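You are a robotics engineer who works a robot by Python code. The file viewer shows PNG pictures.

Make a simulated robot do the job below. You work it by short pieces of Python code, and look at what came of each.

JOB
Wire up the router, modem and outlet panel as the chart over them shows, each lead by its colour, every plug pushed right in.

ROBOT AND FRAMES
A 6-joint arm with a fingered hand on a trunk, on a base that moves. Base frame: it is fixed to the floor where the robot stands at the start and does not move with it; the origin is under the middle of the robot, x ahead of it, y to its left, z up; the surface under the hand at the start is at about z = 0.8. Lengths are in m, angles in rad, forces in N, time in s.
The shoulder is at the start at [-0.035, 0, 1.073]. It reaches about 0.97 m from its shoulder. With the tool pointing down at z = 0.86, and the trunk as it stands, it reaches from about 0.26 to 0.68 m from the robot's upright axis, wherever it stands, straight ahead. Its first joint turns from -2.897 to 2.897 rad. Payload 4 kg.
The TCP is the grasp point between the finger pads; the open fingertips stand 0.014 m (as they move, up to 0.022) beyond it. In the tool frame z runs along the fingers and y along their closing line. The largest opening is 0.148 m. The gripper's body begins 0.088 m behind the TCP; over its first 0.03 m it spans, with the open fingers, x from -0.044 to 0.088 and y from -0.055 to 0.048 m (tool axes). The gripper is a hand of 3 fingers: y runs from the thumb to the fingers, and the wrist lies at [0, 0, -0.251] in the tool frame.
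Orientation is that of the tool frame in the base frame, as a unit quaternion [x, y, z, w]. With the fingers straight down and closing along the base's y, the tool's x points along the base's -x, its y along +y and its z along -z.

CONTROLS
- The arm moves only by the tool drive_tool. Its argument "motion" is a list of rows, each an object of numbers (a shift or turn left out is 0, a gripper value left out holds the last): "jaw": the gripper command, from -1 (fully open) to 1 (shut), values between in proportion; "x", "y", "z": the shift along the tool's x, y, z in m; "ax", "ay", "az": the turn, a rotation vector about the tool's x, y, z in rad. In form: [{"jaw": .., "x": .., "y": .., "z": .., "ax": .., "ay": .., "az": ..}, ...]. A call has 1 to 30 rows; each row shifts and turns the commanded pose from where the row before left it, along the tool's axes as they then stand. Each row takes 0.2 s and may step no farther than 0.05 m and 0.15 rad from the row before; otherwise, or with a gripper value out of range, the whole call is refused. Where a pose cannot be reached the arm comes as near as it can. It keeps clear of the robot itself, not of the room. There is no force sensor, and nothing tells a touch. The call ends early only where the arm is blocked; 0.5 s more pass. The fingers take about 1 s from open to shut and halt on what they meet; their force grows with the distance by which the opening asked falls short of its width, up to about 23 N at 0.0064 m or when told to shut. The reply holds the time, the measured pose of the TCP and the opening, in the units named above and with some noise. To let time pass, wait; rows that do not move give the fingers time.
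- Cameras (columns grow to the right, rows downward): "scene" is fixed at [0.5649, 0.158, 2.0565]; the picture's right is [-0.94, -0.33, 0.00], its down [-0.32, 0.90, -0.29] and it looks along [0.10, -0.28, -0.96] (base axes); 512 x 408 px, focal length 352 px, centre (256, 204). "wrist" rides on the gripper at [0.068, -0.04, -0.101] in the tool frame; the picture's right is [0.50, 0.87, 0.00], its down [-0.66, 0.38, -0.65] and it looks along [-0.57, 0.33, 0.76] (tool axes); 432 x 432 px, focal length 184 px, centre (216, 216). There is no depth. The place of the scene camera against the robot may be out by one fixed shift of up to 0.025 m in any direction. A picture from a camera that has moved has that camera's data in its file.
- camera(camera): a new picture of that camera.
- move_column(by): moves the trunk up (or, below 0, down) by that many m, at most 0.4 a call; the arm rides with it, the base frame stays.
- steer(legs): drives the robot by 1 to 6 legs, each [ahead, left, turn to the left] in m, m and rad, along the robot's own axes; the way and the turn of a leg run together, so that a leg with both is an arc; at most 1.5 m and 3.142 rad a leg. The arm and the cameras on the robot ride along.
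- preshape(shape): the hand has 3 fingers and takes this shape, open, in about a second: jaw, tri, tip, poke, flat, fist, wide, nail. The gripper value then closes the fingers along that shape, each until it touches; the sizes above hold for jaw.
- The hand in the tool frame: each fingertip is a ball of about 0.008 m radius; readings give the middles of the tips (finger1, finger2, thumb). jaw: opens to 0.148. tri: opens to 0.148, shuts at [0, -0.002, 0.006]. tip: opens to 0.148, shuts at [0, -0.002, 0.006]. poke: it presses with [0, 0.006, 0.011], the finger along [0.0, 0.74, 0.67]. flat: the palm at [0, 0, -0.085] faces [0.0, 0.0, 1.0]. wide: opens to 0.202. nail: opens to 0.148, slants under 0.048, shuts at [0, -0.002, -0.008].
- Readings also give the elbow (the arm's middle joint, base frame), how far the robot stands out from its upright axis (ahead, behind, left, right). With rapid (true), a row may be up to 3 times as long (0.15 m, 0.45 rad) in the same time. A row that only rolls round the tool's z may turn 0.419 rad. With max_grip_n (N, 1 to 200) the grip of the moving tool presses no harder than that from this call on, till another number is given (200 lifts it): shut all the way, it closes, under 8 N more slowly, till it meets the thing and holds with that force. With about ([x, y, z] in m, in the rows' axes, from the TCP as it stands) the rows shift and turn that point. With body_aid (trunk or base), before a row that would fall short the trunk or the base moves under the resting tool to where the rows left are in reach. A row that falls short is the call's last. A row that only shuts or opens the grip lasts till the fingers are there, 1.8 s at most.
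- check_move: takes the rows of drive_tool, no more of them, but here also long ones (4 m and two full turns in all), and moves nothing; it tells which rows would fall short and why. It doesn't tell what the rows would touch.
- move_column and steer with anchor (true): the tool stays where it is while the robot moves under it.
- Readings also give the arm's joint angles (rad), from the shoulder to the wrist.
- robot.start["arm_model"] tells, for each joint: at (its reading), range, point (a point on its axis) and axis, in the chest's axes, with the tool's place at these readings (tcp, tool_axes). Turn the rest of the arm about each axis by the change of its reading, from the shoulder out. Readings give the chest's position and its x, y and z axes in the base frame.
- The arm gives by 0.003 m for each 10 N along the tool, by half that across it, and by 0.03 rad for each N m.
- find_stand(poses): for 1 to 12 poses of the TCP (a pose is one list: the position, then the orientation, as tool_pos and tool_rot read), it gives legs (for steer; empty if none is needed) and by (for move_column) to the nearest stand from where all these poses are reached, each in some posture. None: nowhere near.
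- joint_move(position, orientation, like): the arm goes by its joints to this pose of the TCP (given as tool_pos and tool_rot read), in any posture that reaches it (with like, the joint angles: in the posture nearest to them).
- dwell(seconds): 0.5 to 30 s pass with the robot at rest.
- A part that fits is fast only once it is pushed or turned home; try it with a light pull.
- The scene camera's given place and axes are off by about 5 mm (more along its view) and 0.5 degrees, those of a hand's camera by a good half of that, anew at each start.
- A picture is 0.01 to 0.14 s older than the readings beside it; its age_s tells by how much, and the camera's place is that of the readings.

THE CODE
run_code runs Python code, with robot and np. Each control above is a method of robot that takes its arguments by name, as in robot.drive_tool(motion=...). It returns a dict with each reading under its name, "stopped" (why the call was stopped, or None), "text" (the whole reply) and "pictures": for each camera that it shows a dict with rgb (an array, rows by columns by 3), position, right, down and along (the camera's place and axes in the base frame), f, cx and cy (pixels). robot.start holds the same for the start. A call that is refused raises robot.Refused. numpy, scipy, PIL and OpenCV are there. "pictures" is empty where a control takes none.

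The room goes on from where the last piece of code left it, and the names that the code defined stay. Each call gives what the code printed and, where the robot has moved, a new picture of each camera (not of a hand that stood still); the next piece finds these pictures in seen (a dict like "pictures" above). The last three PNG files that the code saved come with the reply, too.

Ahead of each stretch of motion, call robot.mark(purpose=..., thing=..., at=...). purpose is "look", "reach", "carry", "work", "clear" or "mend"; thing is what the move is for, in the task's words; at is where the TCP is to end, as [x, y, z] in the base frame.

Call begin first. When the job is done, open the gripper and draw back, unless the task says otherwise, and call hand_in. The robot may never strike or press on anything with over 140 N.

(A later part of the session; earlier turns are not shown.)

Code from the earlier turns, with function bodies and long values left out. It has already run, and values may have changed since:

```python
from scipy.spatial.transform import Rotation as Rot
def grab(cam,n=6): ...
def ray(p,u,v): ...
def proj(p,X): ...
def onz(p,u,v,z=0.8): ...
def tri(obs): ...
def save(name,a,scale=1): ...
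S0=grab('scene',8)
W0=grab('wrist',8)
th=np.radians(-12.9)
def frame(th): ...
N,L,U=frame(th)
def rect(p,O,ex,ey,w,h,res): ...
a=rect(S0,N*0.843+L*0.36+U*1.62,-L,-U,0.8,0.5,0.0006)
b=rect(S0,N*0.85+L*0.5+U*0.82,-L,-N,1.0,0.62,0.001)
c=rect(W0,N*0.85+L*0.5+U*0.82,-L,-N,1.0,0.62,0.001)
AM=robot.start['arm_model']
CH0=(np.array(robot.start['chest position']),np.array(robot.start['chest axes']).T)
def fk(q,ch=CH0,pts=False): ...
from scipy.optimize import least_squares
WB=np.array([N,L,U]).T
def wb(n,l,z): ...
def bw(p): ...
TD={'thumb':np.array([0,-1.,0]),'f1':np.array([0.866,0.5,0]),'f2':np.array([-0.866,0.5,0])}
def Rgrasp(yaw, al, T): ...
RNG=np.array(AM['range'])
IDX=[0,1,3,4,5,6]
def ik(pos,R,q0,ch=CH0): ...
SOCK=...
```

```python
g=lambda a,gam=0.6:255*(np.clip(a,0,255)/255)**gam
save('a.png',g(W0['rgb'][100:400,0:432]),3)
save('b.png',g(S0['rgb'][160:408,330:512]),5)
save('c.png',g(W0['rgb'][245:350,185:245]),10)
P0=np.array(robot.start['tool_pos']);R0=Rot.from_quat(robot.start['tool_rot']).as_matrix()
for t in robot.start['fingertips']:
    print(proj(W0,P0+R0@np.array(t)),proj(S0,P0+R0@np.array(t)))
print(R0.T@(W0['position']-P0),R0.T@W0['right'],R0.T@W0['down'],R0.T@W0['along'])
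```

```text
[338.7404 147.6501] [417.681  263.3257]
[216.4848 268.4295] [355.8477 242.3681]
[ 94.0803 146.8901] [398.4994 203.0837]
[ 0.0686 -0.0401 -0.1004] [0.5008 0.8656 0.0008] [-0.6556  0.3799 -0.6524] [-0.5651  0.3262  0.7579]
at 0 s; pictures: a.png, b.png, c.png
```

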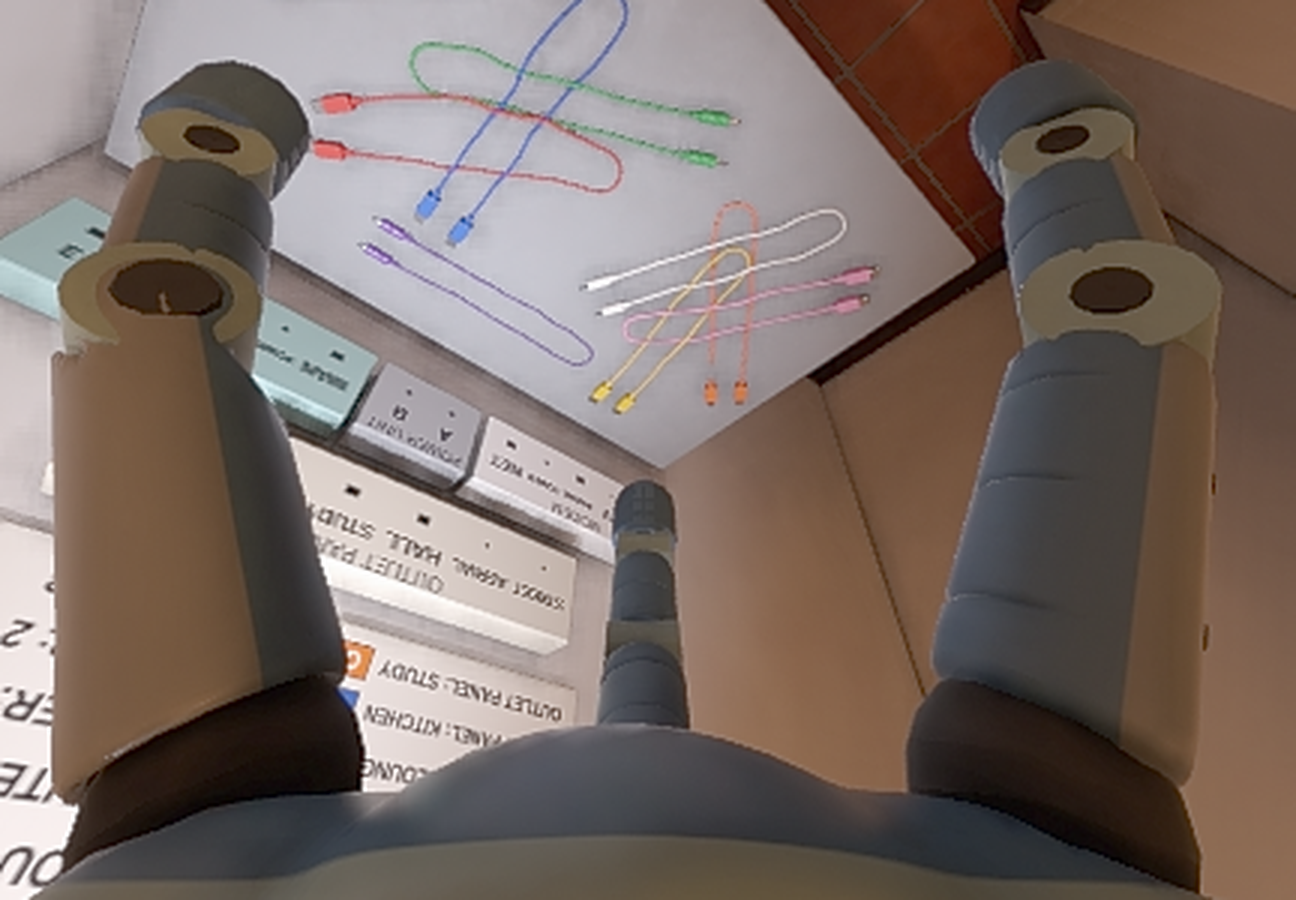

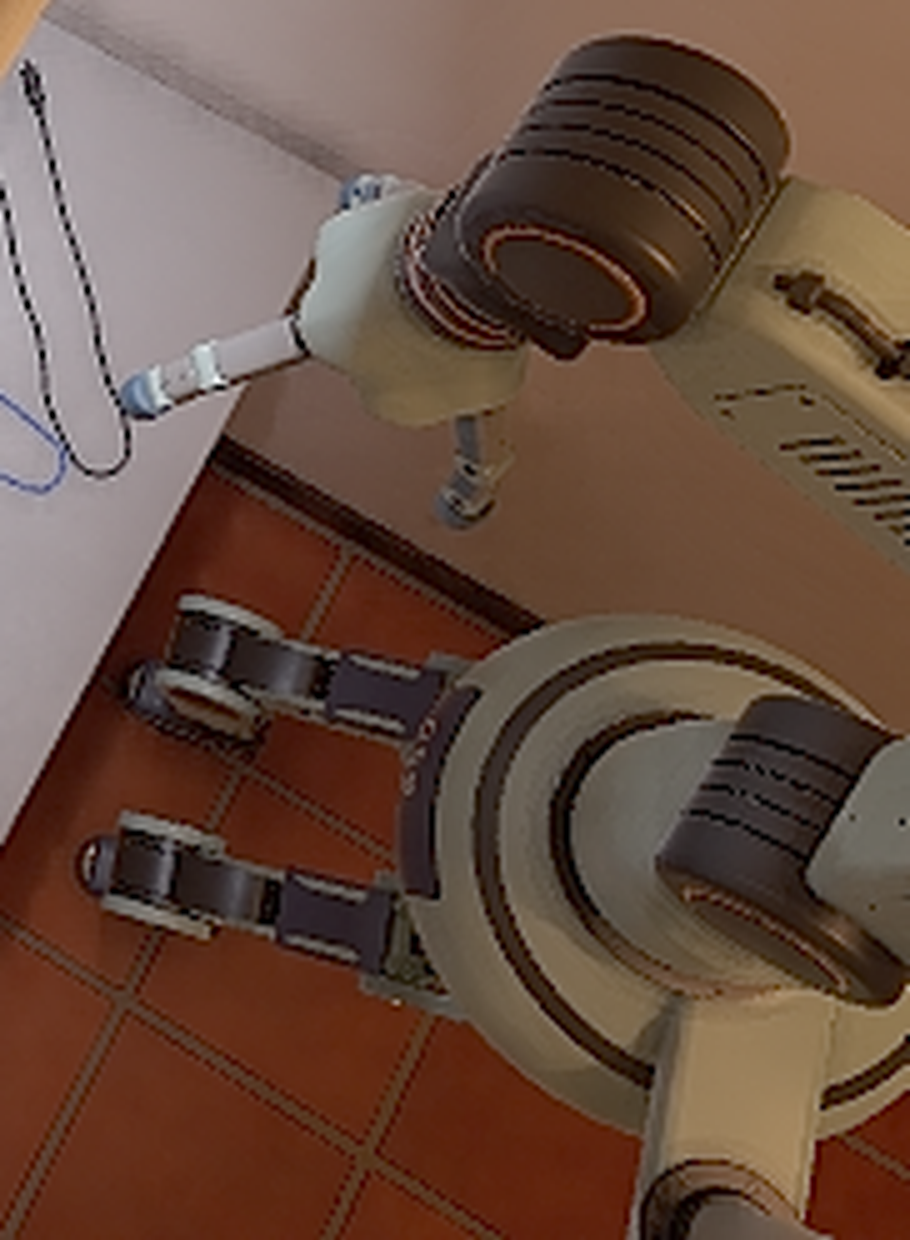

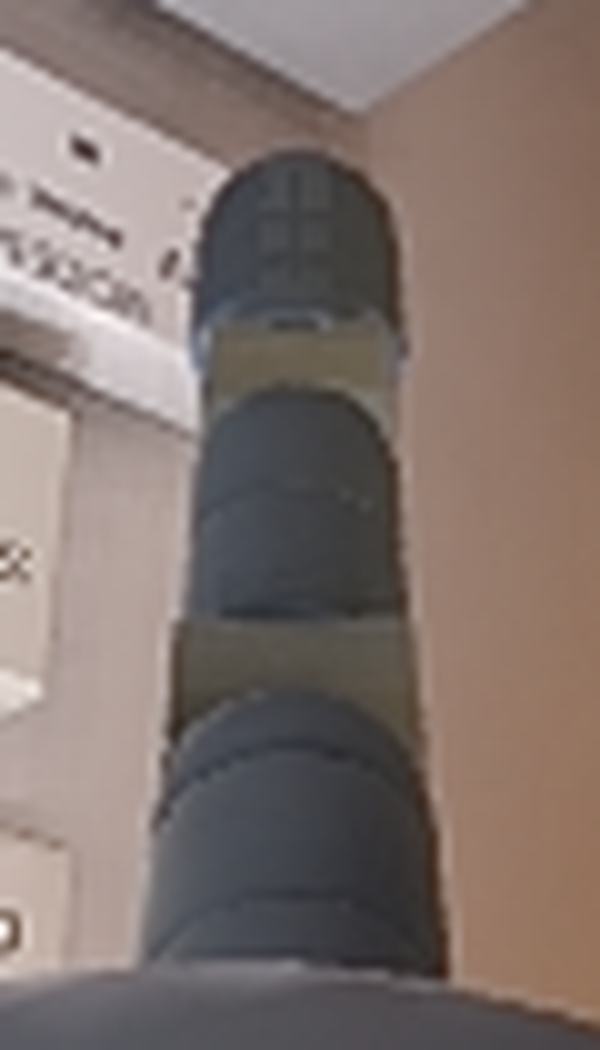

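```python
def RG(yaw,al,T,roll=0):
    d=N*np.cos(yaw)+L*np.sin(yaw)
    return Rot.from_rotvec(d*roll).as_matrix()@Rgrasp(yaw,al,T)
rad=np.radians
def allik(pos,R,ch=CH0):
    out=[]
    for q5,q6 in ((0,.6),(1.5,.8),(-1.5,.8),(2.6,-.6),(-2.6,-.6),(1.5,-.8),(-1.5,-.8)):
        for q7 in (-2,0,2):
            q,e=ik(pos,R,[0.2,0.6,0,1.2,q5,q6,q7],ch)
            if e<3e-4 and not any(np.abs(q-o).max()<0.05 for o in out): out.append(q)
    return out
for T in ('thumb','f1'):
    print(T,'grasp',[q.round(2) for q in allik(wb(0.749,-0.075,0.815),RG(rad(-88),rad(45),T))])
for k in ('B','RPOWER'):
    for ro in (-30,-15,0,15,30):
        l,z=SOCK[k]
        print(k,ro,[q.round(2) for q in allik(wb(0.785,l,z),RG(0,rad(45),'thumb',rad(ro)))])
ps=[robot.camera(camera='wrist')['pictures']['wrist'] for i in range(5)]
print(np.array([np.r_[p['position'],p['along']] for p in ps]))
print(np.std([p['rgb'].astype(float) for p in ps],0).mean())
```

```text
thumb grasp []
f1 grasp []
B -30 [array([ 0.03,  0.85,  0.  ,  1.09, -1.17,  0.55, -2.27]), array([ 0.03,  0.85,  0.  ,  1.09,  1.97, -0.55,  0.87])]
B -15 [array([ 0.1 ,  0.8 ,  0.  ,  1.13, -0.82,  0.37, -2.44]), array([ 0.1 ,  0.8 ,  0.  ,  1.13,  2.32, -0.37,  0.7 ])]
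B 0 [array([ 0.17,  0.78,  0.  ,  1.16, -0.09,  0.25, -2.99])]
B 15 [array([ 0.24,  0.79,  0.  ,  1.17, -2.32, -0.3 , -0.59]), array([0.24, 0.79, 0.  , 1.17, 0.82, 0.3 , 2.55])]
B 30 [array([ 0.31,  0.83,  0.  ,  1.16, -1.85, -0.47, -0.89]), array([0.31, 0.83, 0.  , 1.16, 1.29, 0.47, 2.26])]
RPOWER -30 [array([ 0.24,  0.82,  0.  ,  1.17, -1.18,  0.35, -2.35]), array([ 0.24,  0.82,  0.  ,  1.17,  1.96, -0.35,  0.79])]
RPOWER -15 [array([ 0.31,  0.8 ,  0.  ,  1.15, -0.39,  0.23, -2.97]), array([ 0.31,  0.8 ,  0.  ,  1.15,  2.76, -0.23,  0.17])]
RPOWER 0 [array([ 0.39,  0.81,  0.  ,  1.12, -2.61, -0.31, -0.58]), array([0.39, 0.81, 0.  , 1.12, 0.54, 0.31, 2.56])]
RPOWER 15 [array([ 0.46,  0.85,  0.  ,  1.07, -2.17, -0.49, -0.84]), array([0.46, 0.85, 0.  , 1.07, 0.97, 0.49, 2.31])]
RPOWER 30 [array([ 0.52,  0.92,  0.  ,  1.  , -1.94, -0.68, -0.88]), array([0.52, 0.92, 0.  , 1.  , 1.21, 0.68, 2.27])]
[[ 0.2633 -0.1373  1.3816  0.5651  0.3277 -0.7572]
 [ 0.2633 -0.1373  1.3816  0.5651  0.3277 -0.7572]
 [ 0.2633 -0.1373  1.3816  0.5651  0.3277 -0.7572]
 [ 0.2633 -0.1373  1.3816  0.5651  0.3277 -0.7572]
 [ 0.2633 -0.1373  1.3816  0.5651  0.3277 -0.7572]]
4.583942535344016
at 0 s; pictures: none, as the robot has not moved
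```

```python
for k,a,b in (('knee R',(1118,872),(745,40)),('knee L',(1085,1000),(868,135))):
    X,e=tri([(S0,a[0]/3,a[1]/3),(W0,b[0]/3,b[1]/3)]);print(k,X,bw(X),e)
for z in (0.7,0.8,0.9): print('body front',z,bw(onz(S0,1232/3,985/3,z)),bw(onz(S0,1262/3,900/3,z)))
def pose(p,R): return list(map(float,p))+list(map(float,Rot.from_matrix(R).as_quat()))
ps=[pose(wb(0.749,-0.075,0.815),RG(rad(-88),rad(45),'thumb')),pose(wb(0.785,0.39,0.937),RG(0,rad(45),'f1')),pose(wb(0.785,-0.271,0.937),RG(0,rad(45),'f1'))]
print(robot.find_stand(poses=ps))
print(robot.find_stand(poses=ps[:1]))
save('a.png',g(W0['rgb'][0:200,150:432],0.5),4)
save('b.png',g(S0['rgb'][230:408,80:400],0.5),4)
```

```text
knee R [ 0.1062 -0.0975  0.4482] [ 0.1252 -0.0713  0.4482] [np.float64(0.001216413637069323), np.float64(0.0012164136370693456)]
knee L [0.0899 0.0918 0.4003] [0.0672 0.1096 0.4003] [np.float64(0.0035693988757508227), np.float64(0.0035693988757508283)]
body front 0.7 [0.0083 0.0299 0.7   ] [ 0.0191 -0.0808  0.7   ]
body front 0.8 [0.0457 0.0484 0.8   ] [ 0.0556 -0.0542  0.8   ]
body front 0.9 [0.0831 0.0668 0.9   ] [ 0.0922 -0.0276  0.9   ]
{'stopped': None, 'text': 'legs: [[0.15, 0.15, 0.0], [0.0, 0.0, 0.262]]\nby: 0.0', 'legs': [[0.15, 0.15, 0.0], [0.0, 0.0, 0.262]], 'by': 0.0, 'pictures': {}}
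{'stopped': None, 'text': 'legs: [[0.15, 0.15, 0.0]]\nby: 0.0', 'legs': [[0.15, 0.15, 0.0]], 'by': 0.0, 'pictures': {}}
at 0 s; pictures: scene, wrist, a.png, b.png
```

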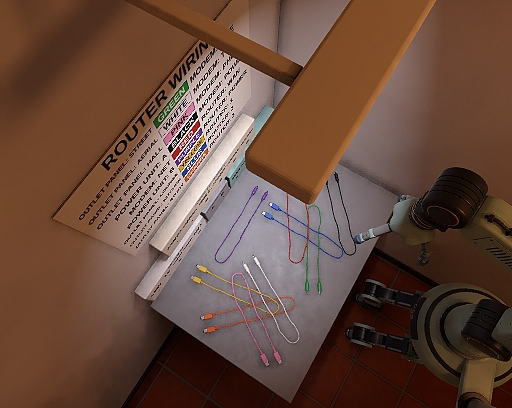

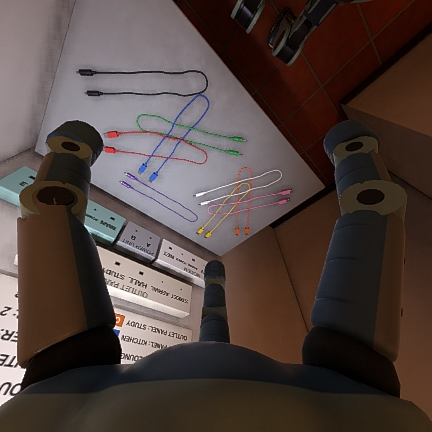

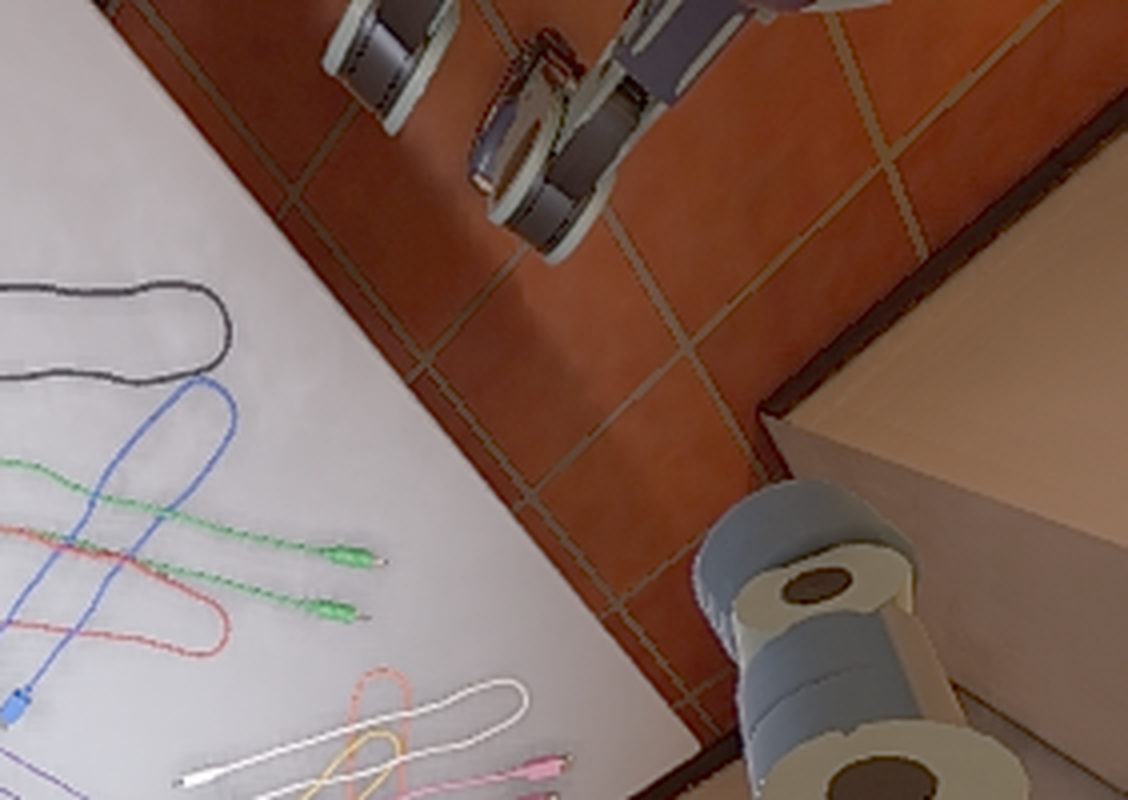

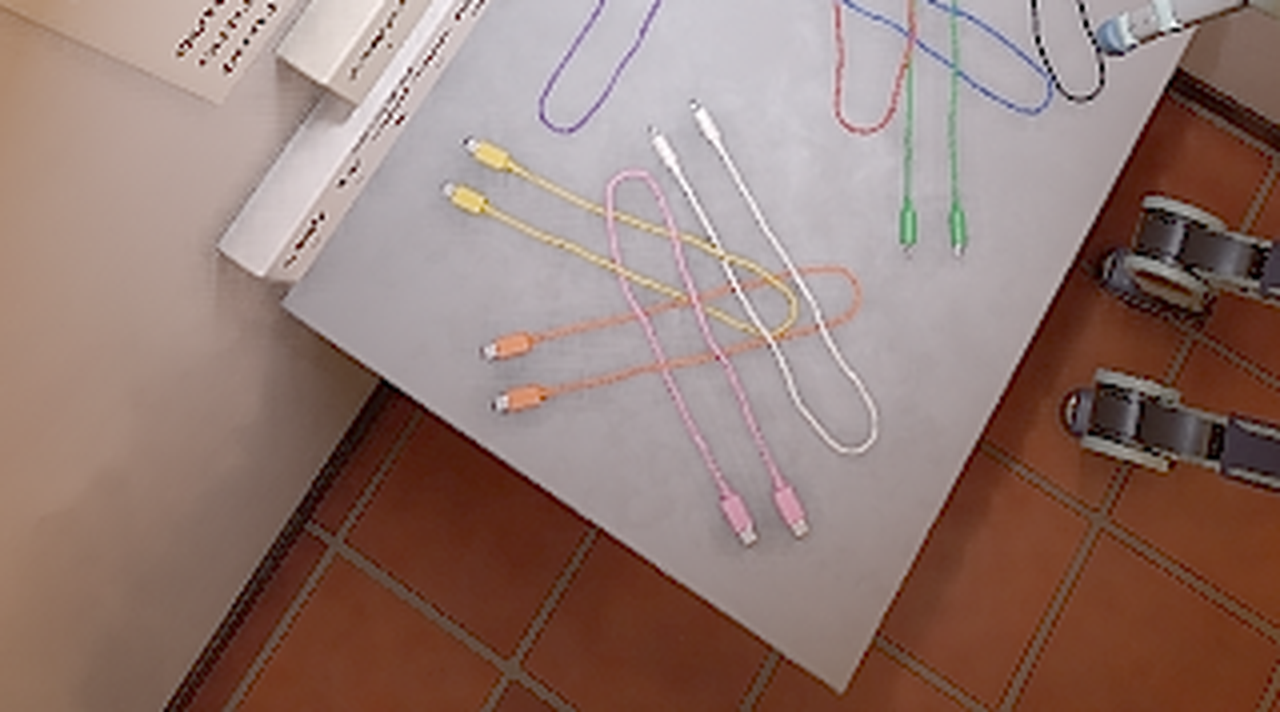

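```python
def chest_at(n,l,dz=0,hd=th):
    Rz=Rot.from_euler('z',hd).as_matrix()
    return (wb(n,l,dz)+Rz@CH0[0],Rz@CH0[1])
for st in [(0.10,0.15,0),(0.10,0.06,0),(0.03,0.08,0),(0.05,0.08,-0.08)]:
    ch=chest_at(*st);print(st)
    o=[]
    for k,(l,z) in SOCK.items():
        q,e=ik(wb(0.785,l,z),RG(0,rad(45),'f1'),[0,0.7,0,1.2,0.5*np.sign(st[1]-l),0.4,1.2],ch)
        o.append(f"{k}:{q[3]:.2f},{q[4]:.2f},{q[5]:.2f},{q[6]:.2f}"+('' if e<3e-4 else '!'))
    print('  '.join(o))
    for T,n in (('thumb',0.749),('f1',0.706),('thumb',0.706)):
        print(T,'grasp',[q.round(2) for q in allik(wb(n,-0.075,0.815),RG(rad(-88),rad(45),T),ch)])
```

```text
(0.1, 0.15, 0)
STREET:1.50,-0.45,0.36,1.58  AERIAL:1.53,-0.11,0.31,1.18  HALL:1.52,0.28,0.32,0.72  STUDY:1.47,0.55,0.39,0.39  LOUNGE:1.37,0.69,0.50,0.19  KITCHEN:1.21,0.74,0.62,0.10  LINE:1.43,-1.20,0.37,2.48  TV:1.52,-1.28,0.28,2.52  PHONE:1.59,-1.37,0.20,2.56  MPOWER:1.63,-1.47,0.12,2.60  NET:1.65,-1.62,0.03,2.69  A:1.64,1.50,0.10,-0.52  B:1.60,1.40,0.18,-0.47  WAN:1.49,1.26,0.31,-0.41  RPOWER:1.39,1.17,0.40,-0.37  1:1.26,1.08,0.49,-0.31  2:1.08,0.99,0.59,-0.24  3:0.84,0.90,0.71,-0.14
thumb grasp [array([ 0.07,  1.1 ,  0.  ,  0.88, -0.89,  1.1 , -1.21]), array([ 0.07,  1.1 ,  0.  ,  0.88,  2.25, -1.1 ,  1.94])]
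f1 grasp [array([ 0.08,  0.96,  0.  ,  1.17,  2.17, -1.  , -0.01])]
thumb grasp [array([ 0.07,  0.96,  0.  ,  1.18, -0.97,  1.  , -1.06]), array([ 0.07,  0.96,  0.  ,  1.18,  2.17, -1.  ,  2.08])]
(0.1, 0.06, 0)
STREET:1.40,-0.67,0.47,1.87  AERIAL:1.48,-0.50,0.37,1.64  HALL:1.53,-0.19,0.31,1.27  STUDY:1.53,0.20,0.31,0.82  LOUNGE:1.48,0.50,0.37,0.45  KITCHEN:1.39,0.67,0.47,0.22  LINE:1.21,-1.05,0.52,2.38  TV:1.35,-1.14,0.43,2.44  PHONE:1.46,-1.23,0.34,2.49  MPOWER:1.55,-1.32,0.26,2.53  NET:1.60,-1.41,0.17,2.57  A:1.65,-1.59,0.04,2.67  B:1.65,1.59,0.04,-0.57  WAN:1.60,1.41,0.17,-0.48  RPOWER:1.54,1.31,0.26,-0.44  1:1.46,1.23,0.34,-0.40  2:1.35,1.14,0.43,-0.35  3:1.20,1.05,0.52,-0.29
thumb grasp [array([-0.06,  1.1 ,  0.  ,  0.88, -0.87,  1.2 , -1.12]), array([-0.06,  1.1 ,  0.  ,  0.88,  2.27, -1.2 ,  2.02])]
f1 grasp [array([-0.07,  0.96,  0.  ,  1.18,  2.21, -1.1 ,  0.07])]
thumb grasp [array([-0.07,  0.96,  0.  ,  1.18, -0.93,  1.1 , -0.98]), array([-0.07,  0.96,  0.  ,  1.18,  2.21, -1.1 ,  2.16])]
(0.03, 0.08, 0)
STREET:1.06,-0.44,0.56,1.59  AERIAL:1.15,-0.28,0.49,1.38  HALL:1.19,-0.05,0.45,1.11  STUDY:1.18,0.18,0.46,0.83  LOUNGE:1.11,0.37,0.52,0.59  KITCHEN:0.98,0.49,0.62,0.43  LINE:0.85,-0.76,0.58,2.01  TV:1.03,-0.79,0.47,2.02  PHONE:1.15,-0.79,0.37,2.00  MPOWER:1.24,-0.74,0.29,1.91  NET:1.29,-0.60,0.22,1.72  A:1.33,-0.06,0.16,1.11  B:1.32,0.38,0.18,0.63  WAN:1.25,0.72,0.27,0.22  RPOWER:1.17,0.79,0.35,0.12  1:1.06,0.79,0.44,0.07  2:0.90,0.77,0.55,0.08  3:0.64,0.71,0.69,0.14
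thumb grasp []
f1 grasp [array([-0.03,  1.22,  0.  ,  0.61,  2.3 , -1.27, -0.21]), array([-0.03,  1.22,  0.  ,  0.61, -0.84,  1.27,  2.93])]
thumb grasp [array([-0.03,  1.22,  0.  ,  0.61, -0.84,  1.27, -1.26]), array([-0.03,  1.22,  0.  ,  0.61,  2.3 , -1.27,  1.88])]
(0.05, 0.08, -0.08)
STREET:1.00,-0.37,0.71,1.51  AERIAL:1.10,-0.23,0.64,1.33  HALL:1.14,-0.04,0.60,1.10  STUDY:1.13,0.15,0.62,0.86  LOUNGE:1.06,0.32,0.67,0.66  KITCHEN:0.92,0.43,0.77,0.51  LINE:0.91,-0.70,0.66,1.94  TV:1.08,-0.70,0.55,1.92  PHONE:1.20,-0.67,0.46,1.86  MPOWER:1.28,-0.58,0.38,1.74  NET:1.34,-0.43,0.32,1.55  A:1.37,-0.04,0.27,1.09  B:1.36,0.25,0.28,0.76  WAN:1.30,0.55,0.36,0.39  RPOWER:1.22,0.65,0.44,0.26  1:1.11,0.69,0.53,0.18  2:0.96,0.70,0.63,0.15  3:0.73,0.68,0.76,0.17
thumb grasp []
f1 grasp [array([-0.03,  0.98,  0.  ,  0.87,  2.3 , -1.26, -0.19]), array([-0.03,  0.98,  0.  ,  0.87, -0.84,  1.26,  2.95])]
thumb grasp [array([-0.03,  0.98,  0.  ,  0.87, -0.84,  1.26, -1.24]), array([-0.03,  0.98,  0.  ,  0.87,  2.3 , -1.26,  1.9 ])]
at 0 s; pictures: none, as the robot has not moved
```

```python
robot.mark(purpose="reach",thing="purple lead",at=[float(x) for x in wb(0.432,-0.037,1.281)])
r=robot.steer(legs=[[0.106,0.048,-0.225]])
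print(r['text'])
W1=grab('wrist',8);S1=grab('scene',8)
b=rect(W1,N*0.803+L*0.45+U*1.2,-L,-U,0.9,0.4,0.0007);c=rect(W1,N*0.85+L*0.5+U*0.807,-L,-N,0.9,0.62,0.0007);save('b.png',np.vstack([b,c]))
```

```text
time: 1.6
tool_pos: [0.4161, -0.1328, 1.2807]
tool_rot: [0.11, 0.994, 0.0, 0.001]
finger_gap: 0.1479
shape: jaw
fingertips: [[0.0701, 0.0411, 0.0061], [-0.0706, 0.0409, 0.0055], [-0.0003, -0.0816, 0.0058]]
joint angles: [0.33, -0.152, 0.0, 1.424, 0.056, 1.709, -1.89]
elbow: [0.127, 0.0404, 1.4477]
trunk travel left (down, up): [-0.225, 0.092]
robot x, y, heading: [0.1089, 0.0339, -0.221]
stands out: [0.415, 0.302, 0.361, 0.26]
chest position: [0.0519, 0.0483, 1.0782]
chest axes: [[0.9614, -0.2172, -0.1692], [0.2204, 0.9754, -0.0003], [0.1651, -0.037, 0.9856]]
at 2 s; pictures: scene, wrist, b.png
```

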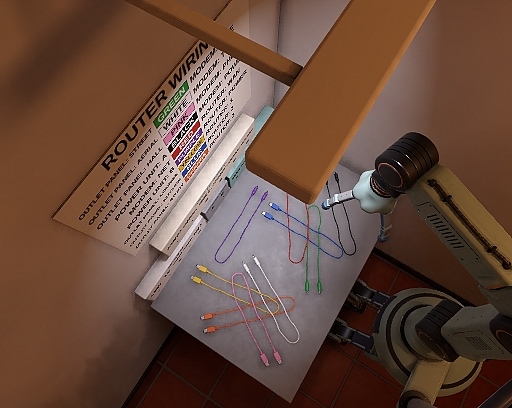

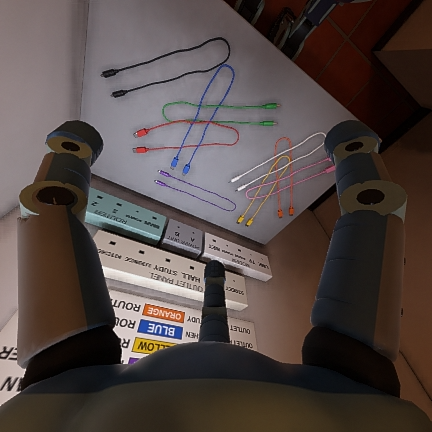

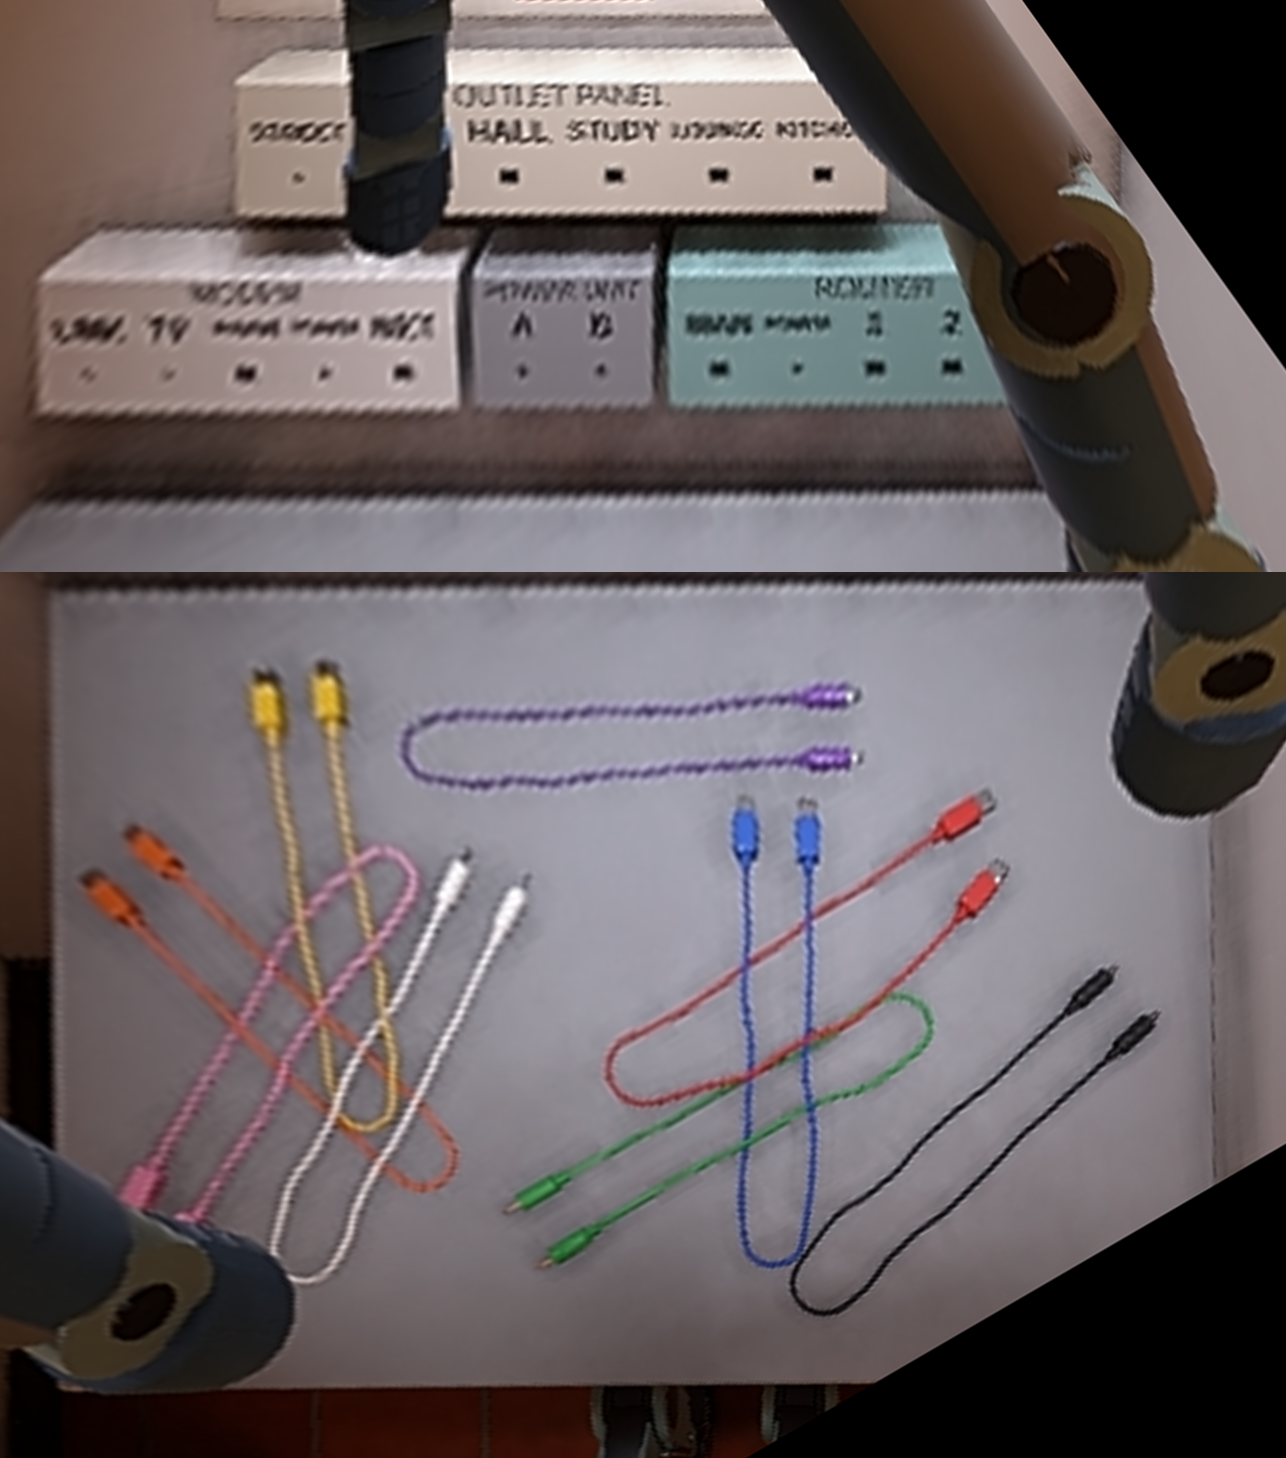

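```python
from scipy.spatial.transform import Slerp
from scipy.interpolate import PchipInterpolator
ST={}
def upd(r):
    ST['p']=np.array(r['tool_pos']);ST['R']=Rot.from_quat(r['tool_rot']).as_matrix();ST['q']=np.array(r['joint angles'])
    ST['ch']=(np.array(r['chest position']),np.array(r['chest axes']).T);ST['tips']=np.array(r['fingertips']);ST['gap']=r['finger_gap'];ST['r']=r
upd(r);CMD={'p':ST['p'].copy(),'R':ST['R'].copy(),'jaw':-1.0}
def gap2jaw(gp): return float(np.clip(1-2*gp/0.148,-1,1))
def path(way,vmax=0.04,wmax=0.125,ease=True,nmin=1):
    # way: list of (p,R); smooth blend through them, from CMD
    ps=[CMD['p']]+[np.array(w[0],float) for w in way];Rs=[CMD['R']]+[w[1] if w[1] is not None else CMD['R'] for w in way]
    seg=[max(np.linalg.norm(ps[i+1]-ps[i])/vmax,np.linalg.norm(Rot.from_matrix(Rs[i].T@Rs[i+1]).as_rotvec())/wmax,1e-3) for i in range(len(way))]
    s=np.r_[0,np.cumsum(seg)]
    P=PchipInterpolator(s,np.array(ps)) if len(way)>1 else (lambda t:ps[0]+np.outer(t/s[-1],ps[1]-ps[0]))
    SL=Slerp(s,Rot.from_matrix(np.array(Rs)))
    n=max(int(np.ceil(s[-1]+(1.5 if ease and s[-1]>1.5 else 0))),nmin)
    while True:
        w=np.ones(n)
        if ease and n>=4: w[0]=0.55;w[-1]=0.3;w[-2]=0.7
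        t=np.clip(np.cumsum(w)/w.sum()*s[-1],0,s[-1])
        pp=P(t);RR=SL(t).as_matrix()
        d=np.linalg.norm(np.diff(np.vstack([ps[0],pp]),axis=0),axis=1).max()
        a=max(np.linalg.norm(Rot.from_matrix(x.T@y).as_rotvec()) for x,y in zip([Rs[0]]+list(RR[:-1]),RR))
        if d<min(0.049,vmax*1.25) and a<0.147: break
        n+=1
    return list(zip(pp,RR))
def rows_of(tr,jaw=None):
    p,R=CMD['p'],CMD['R'];rows=[]
    for i,(p2,R2) in enumerate(tr):
        d=R.T@(p2-p);a=Rot.from_matrix(R.T@R2).as_rotvec()
        row=dict(zip(('x','y','z','ax','ay','az'),map(float,np.r_[d,a])))
        if jaw is not None:
            j=jaw[i] if hasattr(jaw,'__len__') else jaw
            if j is not None: row['jaw']=float(j)
        rows.append(row);p,R=p2,R2
    return rows
def sim(tr,show=True):
    q=ST['q'].copy();out=[]
    for p,R in tr:
        q,e=ik(p,R,q,ST['ch']);out.append(np.r_[q[IDX],e*1000,bw(p),bw(p-0.251*R[:,2])])
    out=np.array(out)
    if show: print(out.round(2))
    return out
def go(tr,jaw=None,**kw):
    rows=rows_of(tr,jaw);r=None
    for i in range(0,len(rows),30):
        r=robot.drive_tool(motion=rows[i:i+30],**kw);upd(r)
        if r['stopped']:
            print('STOPPED',r['stopped']);CMD['p'],CMD['R']=ST['p'].copy(),ST['R'].copy();break
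    else:
        CMD['p'],CMD['R']=tr[-1][0].copy(),tr[-1][1].copy()
    js=[x['jaw'] for x in rows if 'jaw' in x]
    if js: CMD['jaw']=js[-1]
    print('t',r['time'],'at',bw(ST['p']),'err mm',bw(ST['p']-tr[-1][0])*1000,'rot err deg',np.degrees(bw(Rot.from_matrix(ST['R']@tr[-1][1].T).as_rotvec())).round(2),'gap',ST['gap'],'q',ST['q'][IDX])
    return r
def camtool(p):
    return np.r_[ST['R'].T@(p['position']-ST['p']),ST['R'].T@p['right'],ST['R'].T@p['along']]
print(camtool(W1))
Rg=RG(rad(-87),rad(45),'thumb')
tr=path([(wb(0.68,-0.03,0.96),Rg)])
sim(tr);print(robot.check_move(motion=rows_of(tr))['text'])
```

```text
[ 0.0682 -0.0418 -0.1022  0.4991  0.8665 -0.0001 -0.5649  0.3255  0.7583]
[[ 0.28 -0.14  1.46  0.01  1.64 -1.85  0.    0.45 -0.04  1.26  0.45 -0.03  1.51]
 [ 0.2  -0.11  1.51 -0.08  1.54 -1.78  0.    0.47 -0.04  1.23  0.47 -0.01  1.48]
 [ 0.13 -0.06  1.55 -0.17  1.45 -1.7   0.    0.49 -0.03  1.2   0.49  0.01  1.45]
 [ 0.08 -0.    1.58 -0.25  1.38 -1.62  0.    0.52 -0.03  1.17  0.51  0.03  1.42]
 [ 0.03  0.06  1.59 -0.35  1.31 -1.53  0.    0.54 -0.03  1.14  0.54  0.05  1.38]
 [-0.02  0.14  1.59 -0.44  1.26 -1.44  0.    0.56 -0.03  1.11  0.56  0.07  1.34]
 [-0.05  0.23  1.57 -0.53  1.22 -1.35  0.    0.59 -0.03  1.08  0.58  0.08  1.3 ]
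 [-0.08  0.32  1.54 -0.62  1.2  -1.26  0.    0.61 -0.03  1.05  0.6   0.1   1.26]
 [-0.11  0.43  1.5  -0.71  1.2  -1.18  0.    0.63 -0.03  1.02  0.63  0.12  1.22]
 [-0.13  0.54  1.43 -0.79  1.21 -1.11  0.    0.66 -0.03  0.99  0.65  0.13  1.18]
 [-0.14  0.62  1.37 -0.85  1.22 -1.07  0.    0.67 -0.03  0.97  0.66  0.14  1.15]
 [-0.15  0.65  1.34 -0.87  1.23 -1.06  0.    0.68 -0.03  0.96  0.67  0.15  1.14]]
every row is in reach
fingertips at the last pose, as now bent (base frame): [[0.589, -0.146, 0.927], [0.729, -0.17, 0.926], [0.644, -0.243, 1.014]]
at 2 s; pictures: scene, wrist
```

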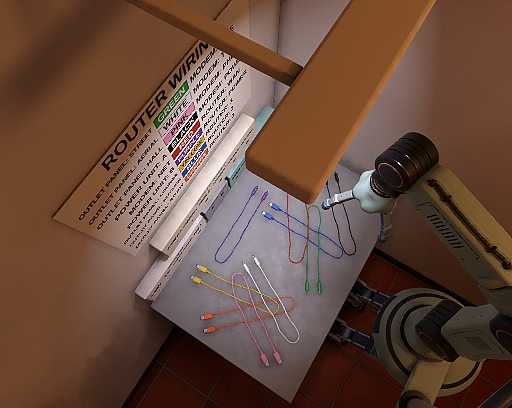

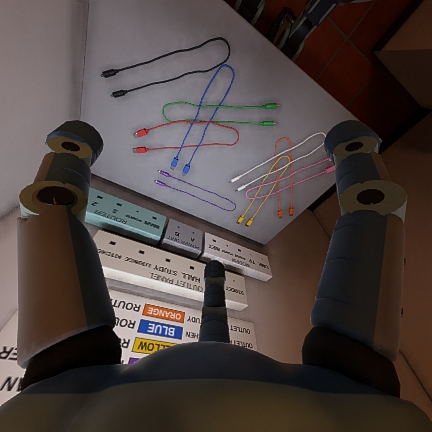

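```python
def mark(purpose,thing,p): robot.mark(purpose=purpose,thing=thing,at=[round(float(x),4) for x in p])
mark("reach","purple lead's plug",wb(0.76,-0.075,0.81))
n=len(tr)
r=go(tr,jaw=list(np.linspace(-1,gap2jaw(0.034),n+1)[1:]))
print(r['text'])
W2=grab('wrist',8);S2=grab('scene',4)
print(camtool(W2))
save('a.png',g(W2['rgb'],0.8),3)
```

```text
t 4.4 at [ 0.6797 -0.0331  0.9597] err mm [-0.2584 -3.0826 -0.3   ] rot err deg [-0.12  0.14 -0.22] gap 0.0391 q [-0.143  0.661  1.337 -0.871  1.236 -1.061]
time: 4.4
tool_pos: [0.6552, -0.184, 0.9597]
tool_rot: [0.081, 0.92, -0.382, -0.035]
finger_gap: 0.0391
shape: jaw
fingertips: [[0.023, 0.0126, 0.0052], [-0.0232, 0.0134, 0.0047], [0.0002, -0.0259, 0.0051]]
joint angles: [-0.143, 0.661, 0.0, 1.337, -0.871, 1.236, -1.061]
elbow: [0.382, 0.0124, 1.2977]
joints allow a turn about the tool's z of: [4.014, -1.92]
trunk travel left (down, up): [-0.225, 0.092]
robot x, y, heading: [0.1093, 0.034, -0.221]
stands out: [0.637, 0.302, 0.361, 0.26]
chest position: [0.0517, 0.0484, 1.0781]
chest axes: [[0.9614, -0.2175, -0.1686], [0.2206, 0.9754, 0.0], [0.1644, -0.0372, 0.9857]]
[ 0.068  -0.0383 -0.1011  0.4999  0.8662  0.0017 -0.5678  0.3262  0.7559]
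at 4 s; pictures: scene, wrist, a.png
```

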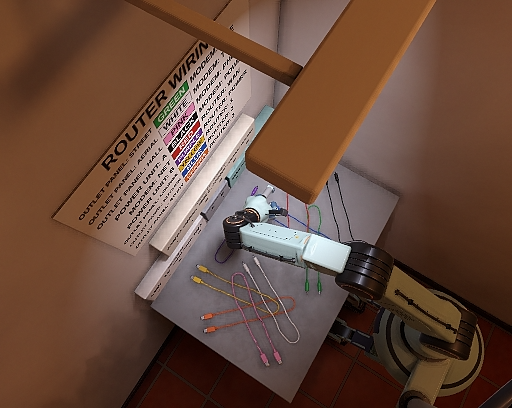

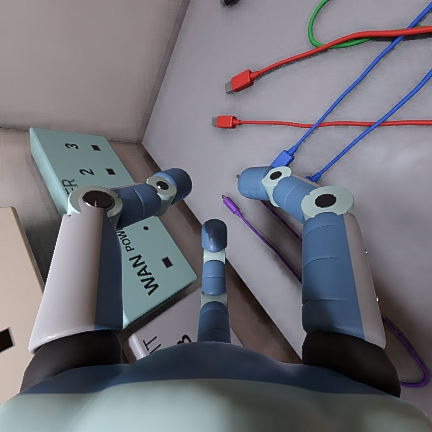

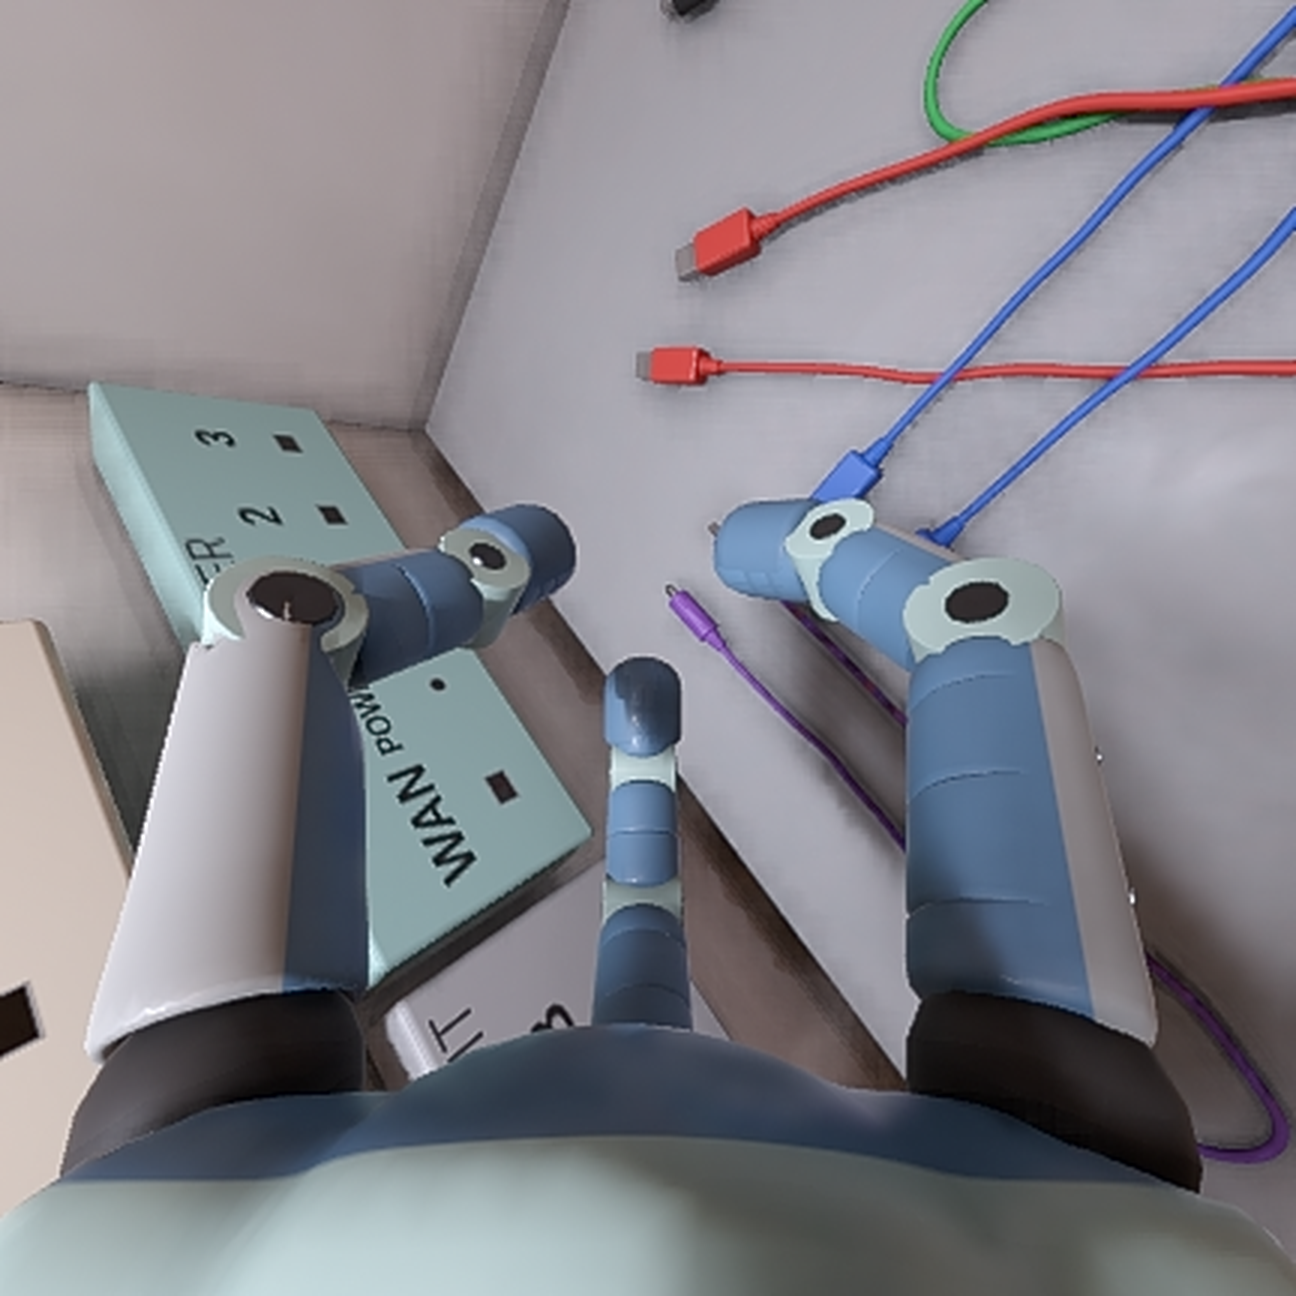

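```python
from scipy import ndimage as ndi
CAL={'dr':np.zeros(3),'dt':np.zeros(3)}
def cor(p,dr=None,dt=None):
    dr=CAL['dr'] if dr is None else dr; dt=CAL['dt'] if dt is None else dt
    C=np.array([p['right'],p['down'],p['along']]).T
    u_,_,v_=np.linalg.svd(C);C=u_@v_
    C2=C@Rot.from_rotvec(dr).as_matrix()
    q=dict(p);q['position']=np.array(p['position'])+C@dt;q['right'],q['down'],q['along']=C2.T
    return q
ROUND={'STREET','AERIAL','LINE','TV','MPOWER','A','B','RPOWER'}
SK={k:wb(0.803,l-0.003,z+0.002) for k,(l,z) in SOCK.items()}
def findsock(p,k,win=0.014,ret=False):
    pc=cor(p);X=SK[k];res=0.0002
    uv=proj(pc,X)
    if (X-pc['position'])@pc['along']<0.03 or uv.min()<6 or uv.max()>426: return None
    O=X+L*win+U*win
    a=rect(pc,O,-L,-U,2*win,2*win,res);gr=a.mean(2)
    bg=np.percentile(gr,70);n=gr.shape[0]
    lab,m=ndi.label(gr<bg-0.5*(bg-np.percentile(gr[n//4:-n//4,n//4:-n//4],1)))
    best=None
    for i in range(1,m+1):
        M=lab==i;ar=M.sum()*res*res*1e6;cy,cx=ndi.center_of_mass(M)
        if M[0].any() or M[-1].any() or M[:,0].any() or M[:,-1].any(): continue
        if not (8<ar<90 if k in ROUND else 70<ar<220): continue
        dd=np.hypot(cx-n/2,cy-n/2)
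        if best is None or dd<best[0]: best=(dd,M,ar)
    if best is None: return (None,a) if ret else None
    M=best[1];ys,xs=np.nonzero(M)
    Y=O-L*xs.mean()*res-U*ys.mean()*res
    out=dict(uv=proj(pc,Y),X=Y,ar=best[2],w=(np.ptp(xs)+1)*res*1000,h=(np.ptp(ys)+1)*res*1000,con=(bg-gr[M].mean())/bg)
    return (out,a) if ret else out
VIEWS={'W0':W0,'W1':W1,'W2':W2}
OBS={}
def addobs(name,keys=None,show=True):
    for k in (keys or SK):
        o=findsock(VIEWS[name],k)
        if o and o['con']>0.2:
            OBS[(name,k)]=o['uv']
            if show: print(name,k,o['uv'].round(1),bw(o['X']),round(o['w'],1),round(o['h'],1),round(o['con'],2))
for v in VIEWS: addobs(v)
```

```text
W0 STREET [181.3 289.5] [0.803  0.2448 1.073 ] 5.6 4.8 0.49
W0 AERIAL [162.5 281.8] [0.803  0.1706 1.0735] 4.6 5.8 0.51
W0 HALL [141.3 273.3] [0.803  0.0963 1.074 ] 12.2 8.4 0.81
W0 STUDY [117.6 263.7] [0.803  0.0227 1.0744] 13.0 8.2 0.82
W0 TV [203.8 265.4] [0.803  0.3358 0.9358] 9.0 7.2 0.21
W0 PHONE [193.5 260. ] [0.803  0.2812 0.9355] 13.6 9.2 0.72
W0 MPOWER [182.4 254.4] [0.803  0.2261 0.9361] 6.4 6.8 0.48
W0 NET [170.5 248.3] [0.803  0.1708 0.9364] 12.8 8.6 0.74
W0 A [150.6 238.1] [0.803  0.0867 0.9368] 6.6 7.6 0.54
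W0 B [136.4 230.9] [0.803  0.0321 0.9374] 5.8 7.0 0.56
W0 WAN [112.5 218.7] [ 0.803  -0.0511  0.938 ] 12.6 8.6 0.75
W0 RPOWER [ 95.2 209.7] [ 0.803  -0.1058  0.9381] 5.8 6.2 0.62
W0 3 [ 32.6 177.8] [ 0.803  -0.2694  0.9397] 13.2 8.8 0.76
W1 STREET [234.1 280.9] [0.803  0.2415 1.0757] 7.6 6.4 0.4
W1 HALL [192.  267.8] [0.803  0.0938 1.0768] 12.4 8.6 0.81
W1 STUDY [168.  260.4] [0.803  0.0204 1.0773] 12.0 8.4 0.81
W1 LOUNGE [141.7 252.2] [ 0.803  -0.0528  1.0778] 13.0 8.4 0.82
W1 KITCHEN [112.7 243.2] [ 0.803  -0.1257  1.0783] 12.4 8.6 0.83
W1 LINE [262.1 259.1] [0.803  0.3889 0.9381] 10.6 9.6 0.25
W1 TV [250.7 254.6] [0.803  0.3321 0.9376] 7.8 6.6 0.26
W1 PHONE [239.5 250.4] [0.803  0.2783 0.9385] 13.4 9.6 0.71
W1 MPOWER [227.3 245.6] [0.803  0.2232 0.9386] 7.4 7.2 0.52
W1 NET [214.4 240.8] [0.803  0.1681 0.9396] 12.4 9.0 0.71
W1 A [193.4 232.8] [0.803  0.0844 0.9402] 6.0 7.6 0.5
W1 B [178.6 227.3] [0.803  0.0296 0.9412] 5.8 7.0 0.52
W1 WAN [154.6 218.1] [ 0.803  -0.0532  0.9419] 12.4 8.4 0.72
W1 RPOWER [137.4 211.6] [ 0.803  -0.1079  0.9422] 6.2 6.2 0.56
W1 1 [119.2 204.6] [ 0.803  -0.1623  0.9428] 13.0 8.4 0.73
W1 2 [ 99.9 197.3] [ 0.803  -0.2162  0.9434] 12.8 8.4 0.77
at 4 s; pictures: none, as the robot has not moved
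```

```python
for k,uv in {'3':(288,443),'2':(332,515),'RPOWER':(438,685),'WAN':(501,787)}.items():
    ob=[(VIEWS[v],*OBS[(v,k)]) for v in ('W0','W1') if (v,k) in OBS]+[(W2,uv[0]/3,uv[1]/3)]
    X,e=tri(ob);print(k,bw(X),np.array(e)*1000)
X,e=tri([(W1,161.5,173.2),(W2,690/3,614/3),(W0,376/3,552/3)]);print(bw(X),e)
X,e=tri([(W1,141.5,132.5),(W2,725/3,243/3),(W0,337/3,403/3)]);print(bw(X),e)
```

```text
3 [ 0.8184 -0.275   0.9272] [0.5144 0.5144]
2 [ 0.8213 -0.2217  0.9255] [0.4265 0.4265]
RPOWER [ 0.8209 -0.1078  0.9242] [1.4375 1.2817 1.1884]
WAN [ 0.8213 -0.0509  0.9236] [1.1661 1.2475 1.387 ]
[ 0.752  -0.0821  0.8014] [np.float64(0.02333335655351171), np.float64(0.01299323964167717), np.float64(0.01052290027583885)]
[ 0.6237 -0.1839  0.8079] [np.float64(0.0018027681965568584), np.float64(0.0013849972861487893), np.float64(0.0010900341592298534)]
at 4 s; pictures: none, as the robot has not moved
```

```python
SK={k:wb(0.821,l*1.02-0.002,z-0.013 if z<1 else z-0.008) for k,(l,z) in SOCK.items()}
addobs('W2');addobs('W0',show=False);addobs('W1',show=False)
KEYS=list(SOCK)
def ba(show=True):
    # sockets lie on two level rows of one upright plane
    def unpack(x):
        t=th+x[6];n_,l_,u_=frame(t)
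        return {k:n_*(x[7] if SOCK[k][1]<1 else x[7]+x[10])+l_*x[11+i]+u_*(x[8] if SOCK[k][1]<1 else x[9]) for i,k in enumerate(KEYS)}
    def f(x):
        P=unpack(x);C={v:cor(VIEWS[v],x[:3],x[3:6]) for v in set(a for a,b in OBS)}
        return np.r_[np.concatenate([(proj(C[v],P[k])-uv)/0.25 for (v,k),uv in OBS.items()]),x[:3]/0.005,x[3:6]/0.003,x[10]/0.002]
    x0=np.r_[CAL['dr'],CAL['dt'],0,0.821,0.924,1.067,0,[bw(SK[k])[1] for k in KEYS]]
    s=least_squares(f,x0,loss='soft_l1');x=s.x
    sd=np.sqrt(np.diag(np.linalg.inv(s.jac.T@s.jac)))
    CAL['dr'],CAL['dt']=x[:3],x[3:6];SK.update(unpack(x));CAL['dth']=x[6]
    if show:
        print('dr deg',np.degrees(x[:3]),np.degrees(sd[:3]),'dt mm',x[3:6]*1000,sd[3:6]*1000,'\nwall deg',np.degrees(x[6]),'n,z,z,dn',x[7:11],sd[7:11]*1000)
        print('L',dict(zip(KEYS,x[11:].round(4).tolist())))
        res=s.fun[:2*len(OBS)].reshape(-1,2)*0.25
        for v in VIEWS:
            m=[i for i,(a,b) in enumerate(OBS) if a==v]
            if m: print(v,len(m),'mean',res[m].mean(0).round(2),'rms',np.sqrt((res[m]**2).mean()).round(2),end=' | ')
        print()
ba()
c=rect(cor(W2),wb(0.80,0.02,0.806),-L,-N,0.26,0.22,0.0002);save('b.png',g(c,0.8))
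```

```text
W2 WAN [167.2 262.3] [ 0.821  -0.0498  0.9249] 13.6 9.6 0.78
W2 RPOWER [146.  228.2] [ 0.821  -0.1072  0.9254] 6.4 6.4 0.79
W2 2 [110.8 171.7] [ 0.821  -0.2208  0.9261] 13.2 9.6 0.77
W2 3 [ 95.9 147.8] [ 0.821  -0.2775  0.9264] 13.4 9.8 0.74
dr deg [-0.1408 -0.0229 -0.3681] [0.2216 0.1956 0.255 ] dt mm [  3.4491 -12.4761  -2.1951] [1.8131 3.066  2.4035] 
wall deg 0.9685212696248123 n,z,z,dn [0.8026 0.9268 1.065  0.0007] [5.3398 1.9297 2.3369 2.0789]
L {'STREET': 0.2322, 'AERIAL': 0.1575, 'HALL': 0.0826, 'STUDY': 0.008, 'LOUNGE': -0.067, 'KITCHEN': -0.1419, 'LINE': 0.3789, 'TV': 0.3221, 'PHONE': 0.2679, 'MPOWER': 0.2124, 'NET': 0.157, 'A': 0.0722, 'B': 0.0168, 'WAN': -0.0674, 'RPOWER': -0.1233, '1': -0.1797, '2': -0.235, '3': -0.2908}
W0 13 mean [-0.06  0.05] rms 0.1 | W1 16 mean [ 0.04 -0.04] rms 0.07 | W2 4 mean [ 0.03 -0.01] rms 0.12 |
at 4 s; pictures: b.png
```

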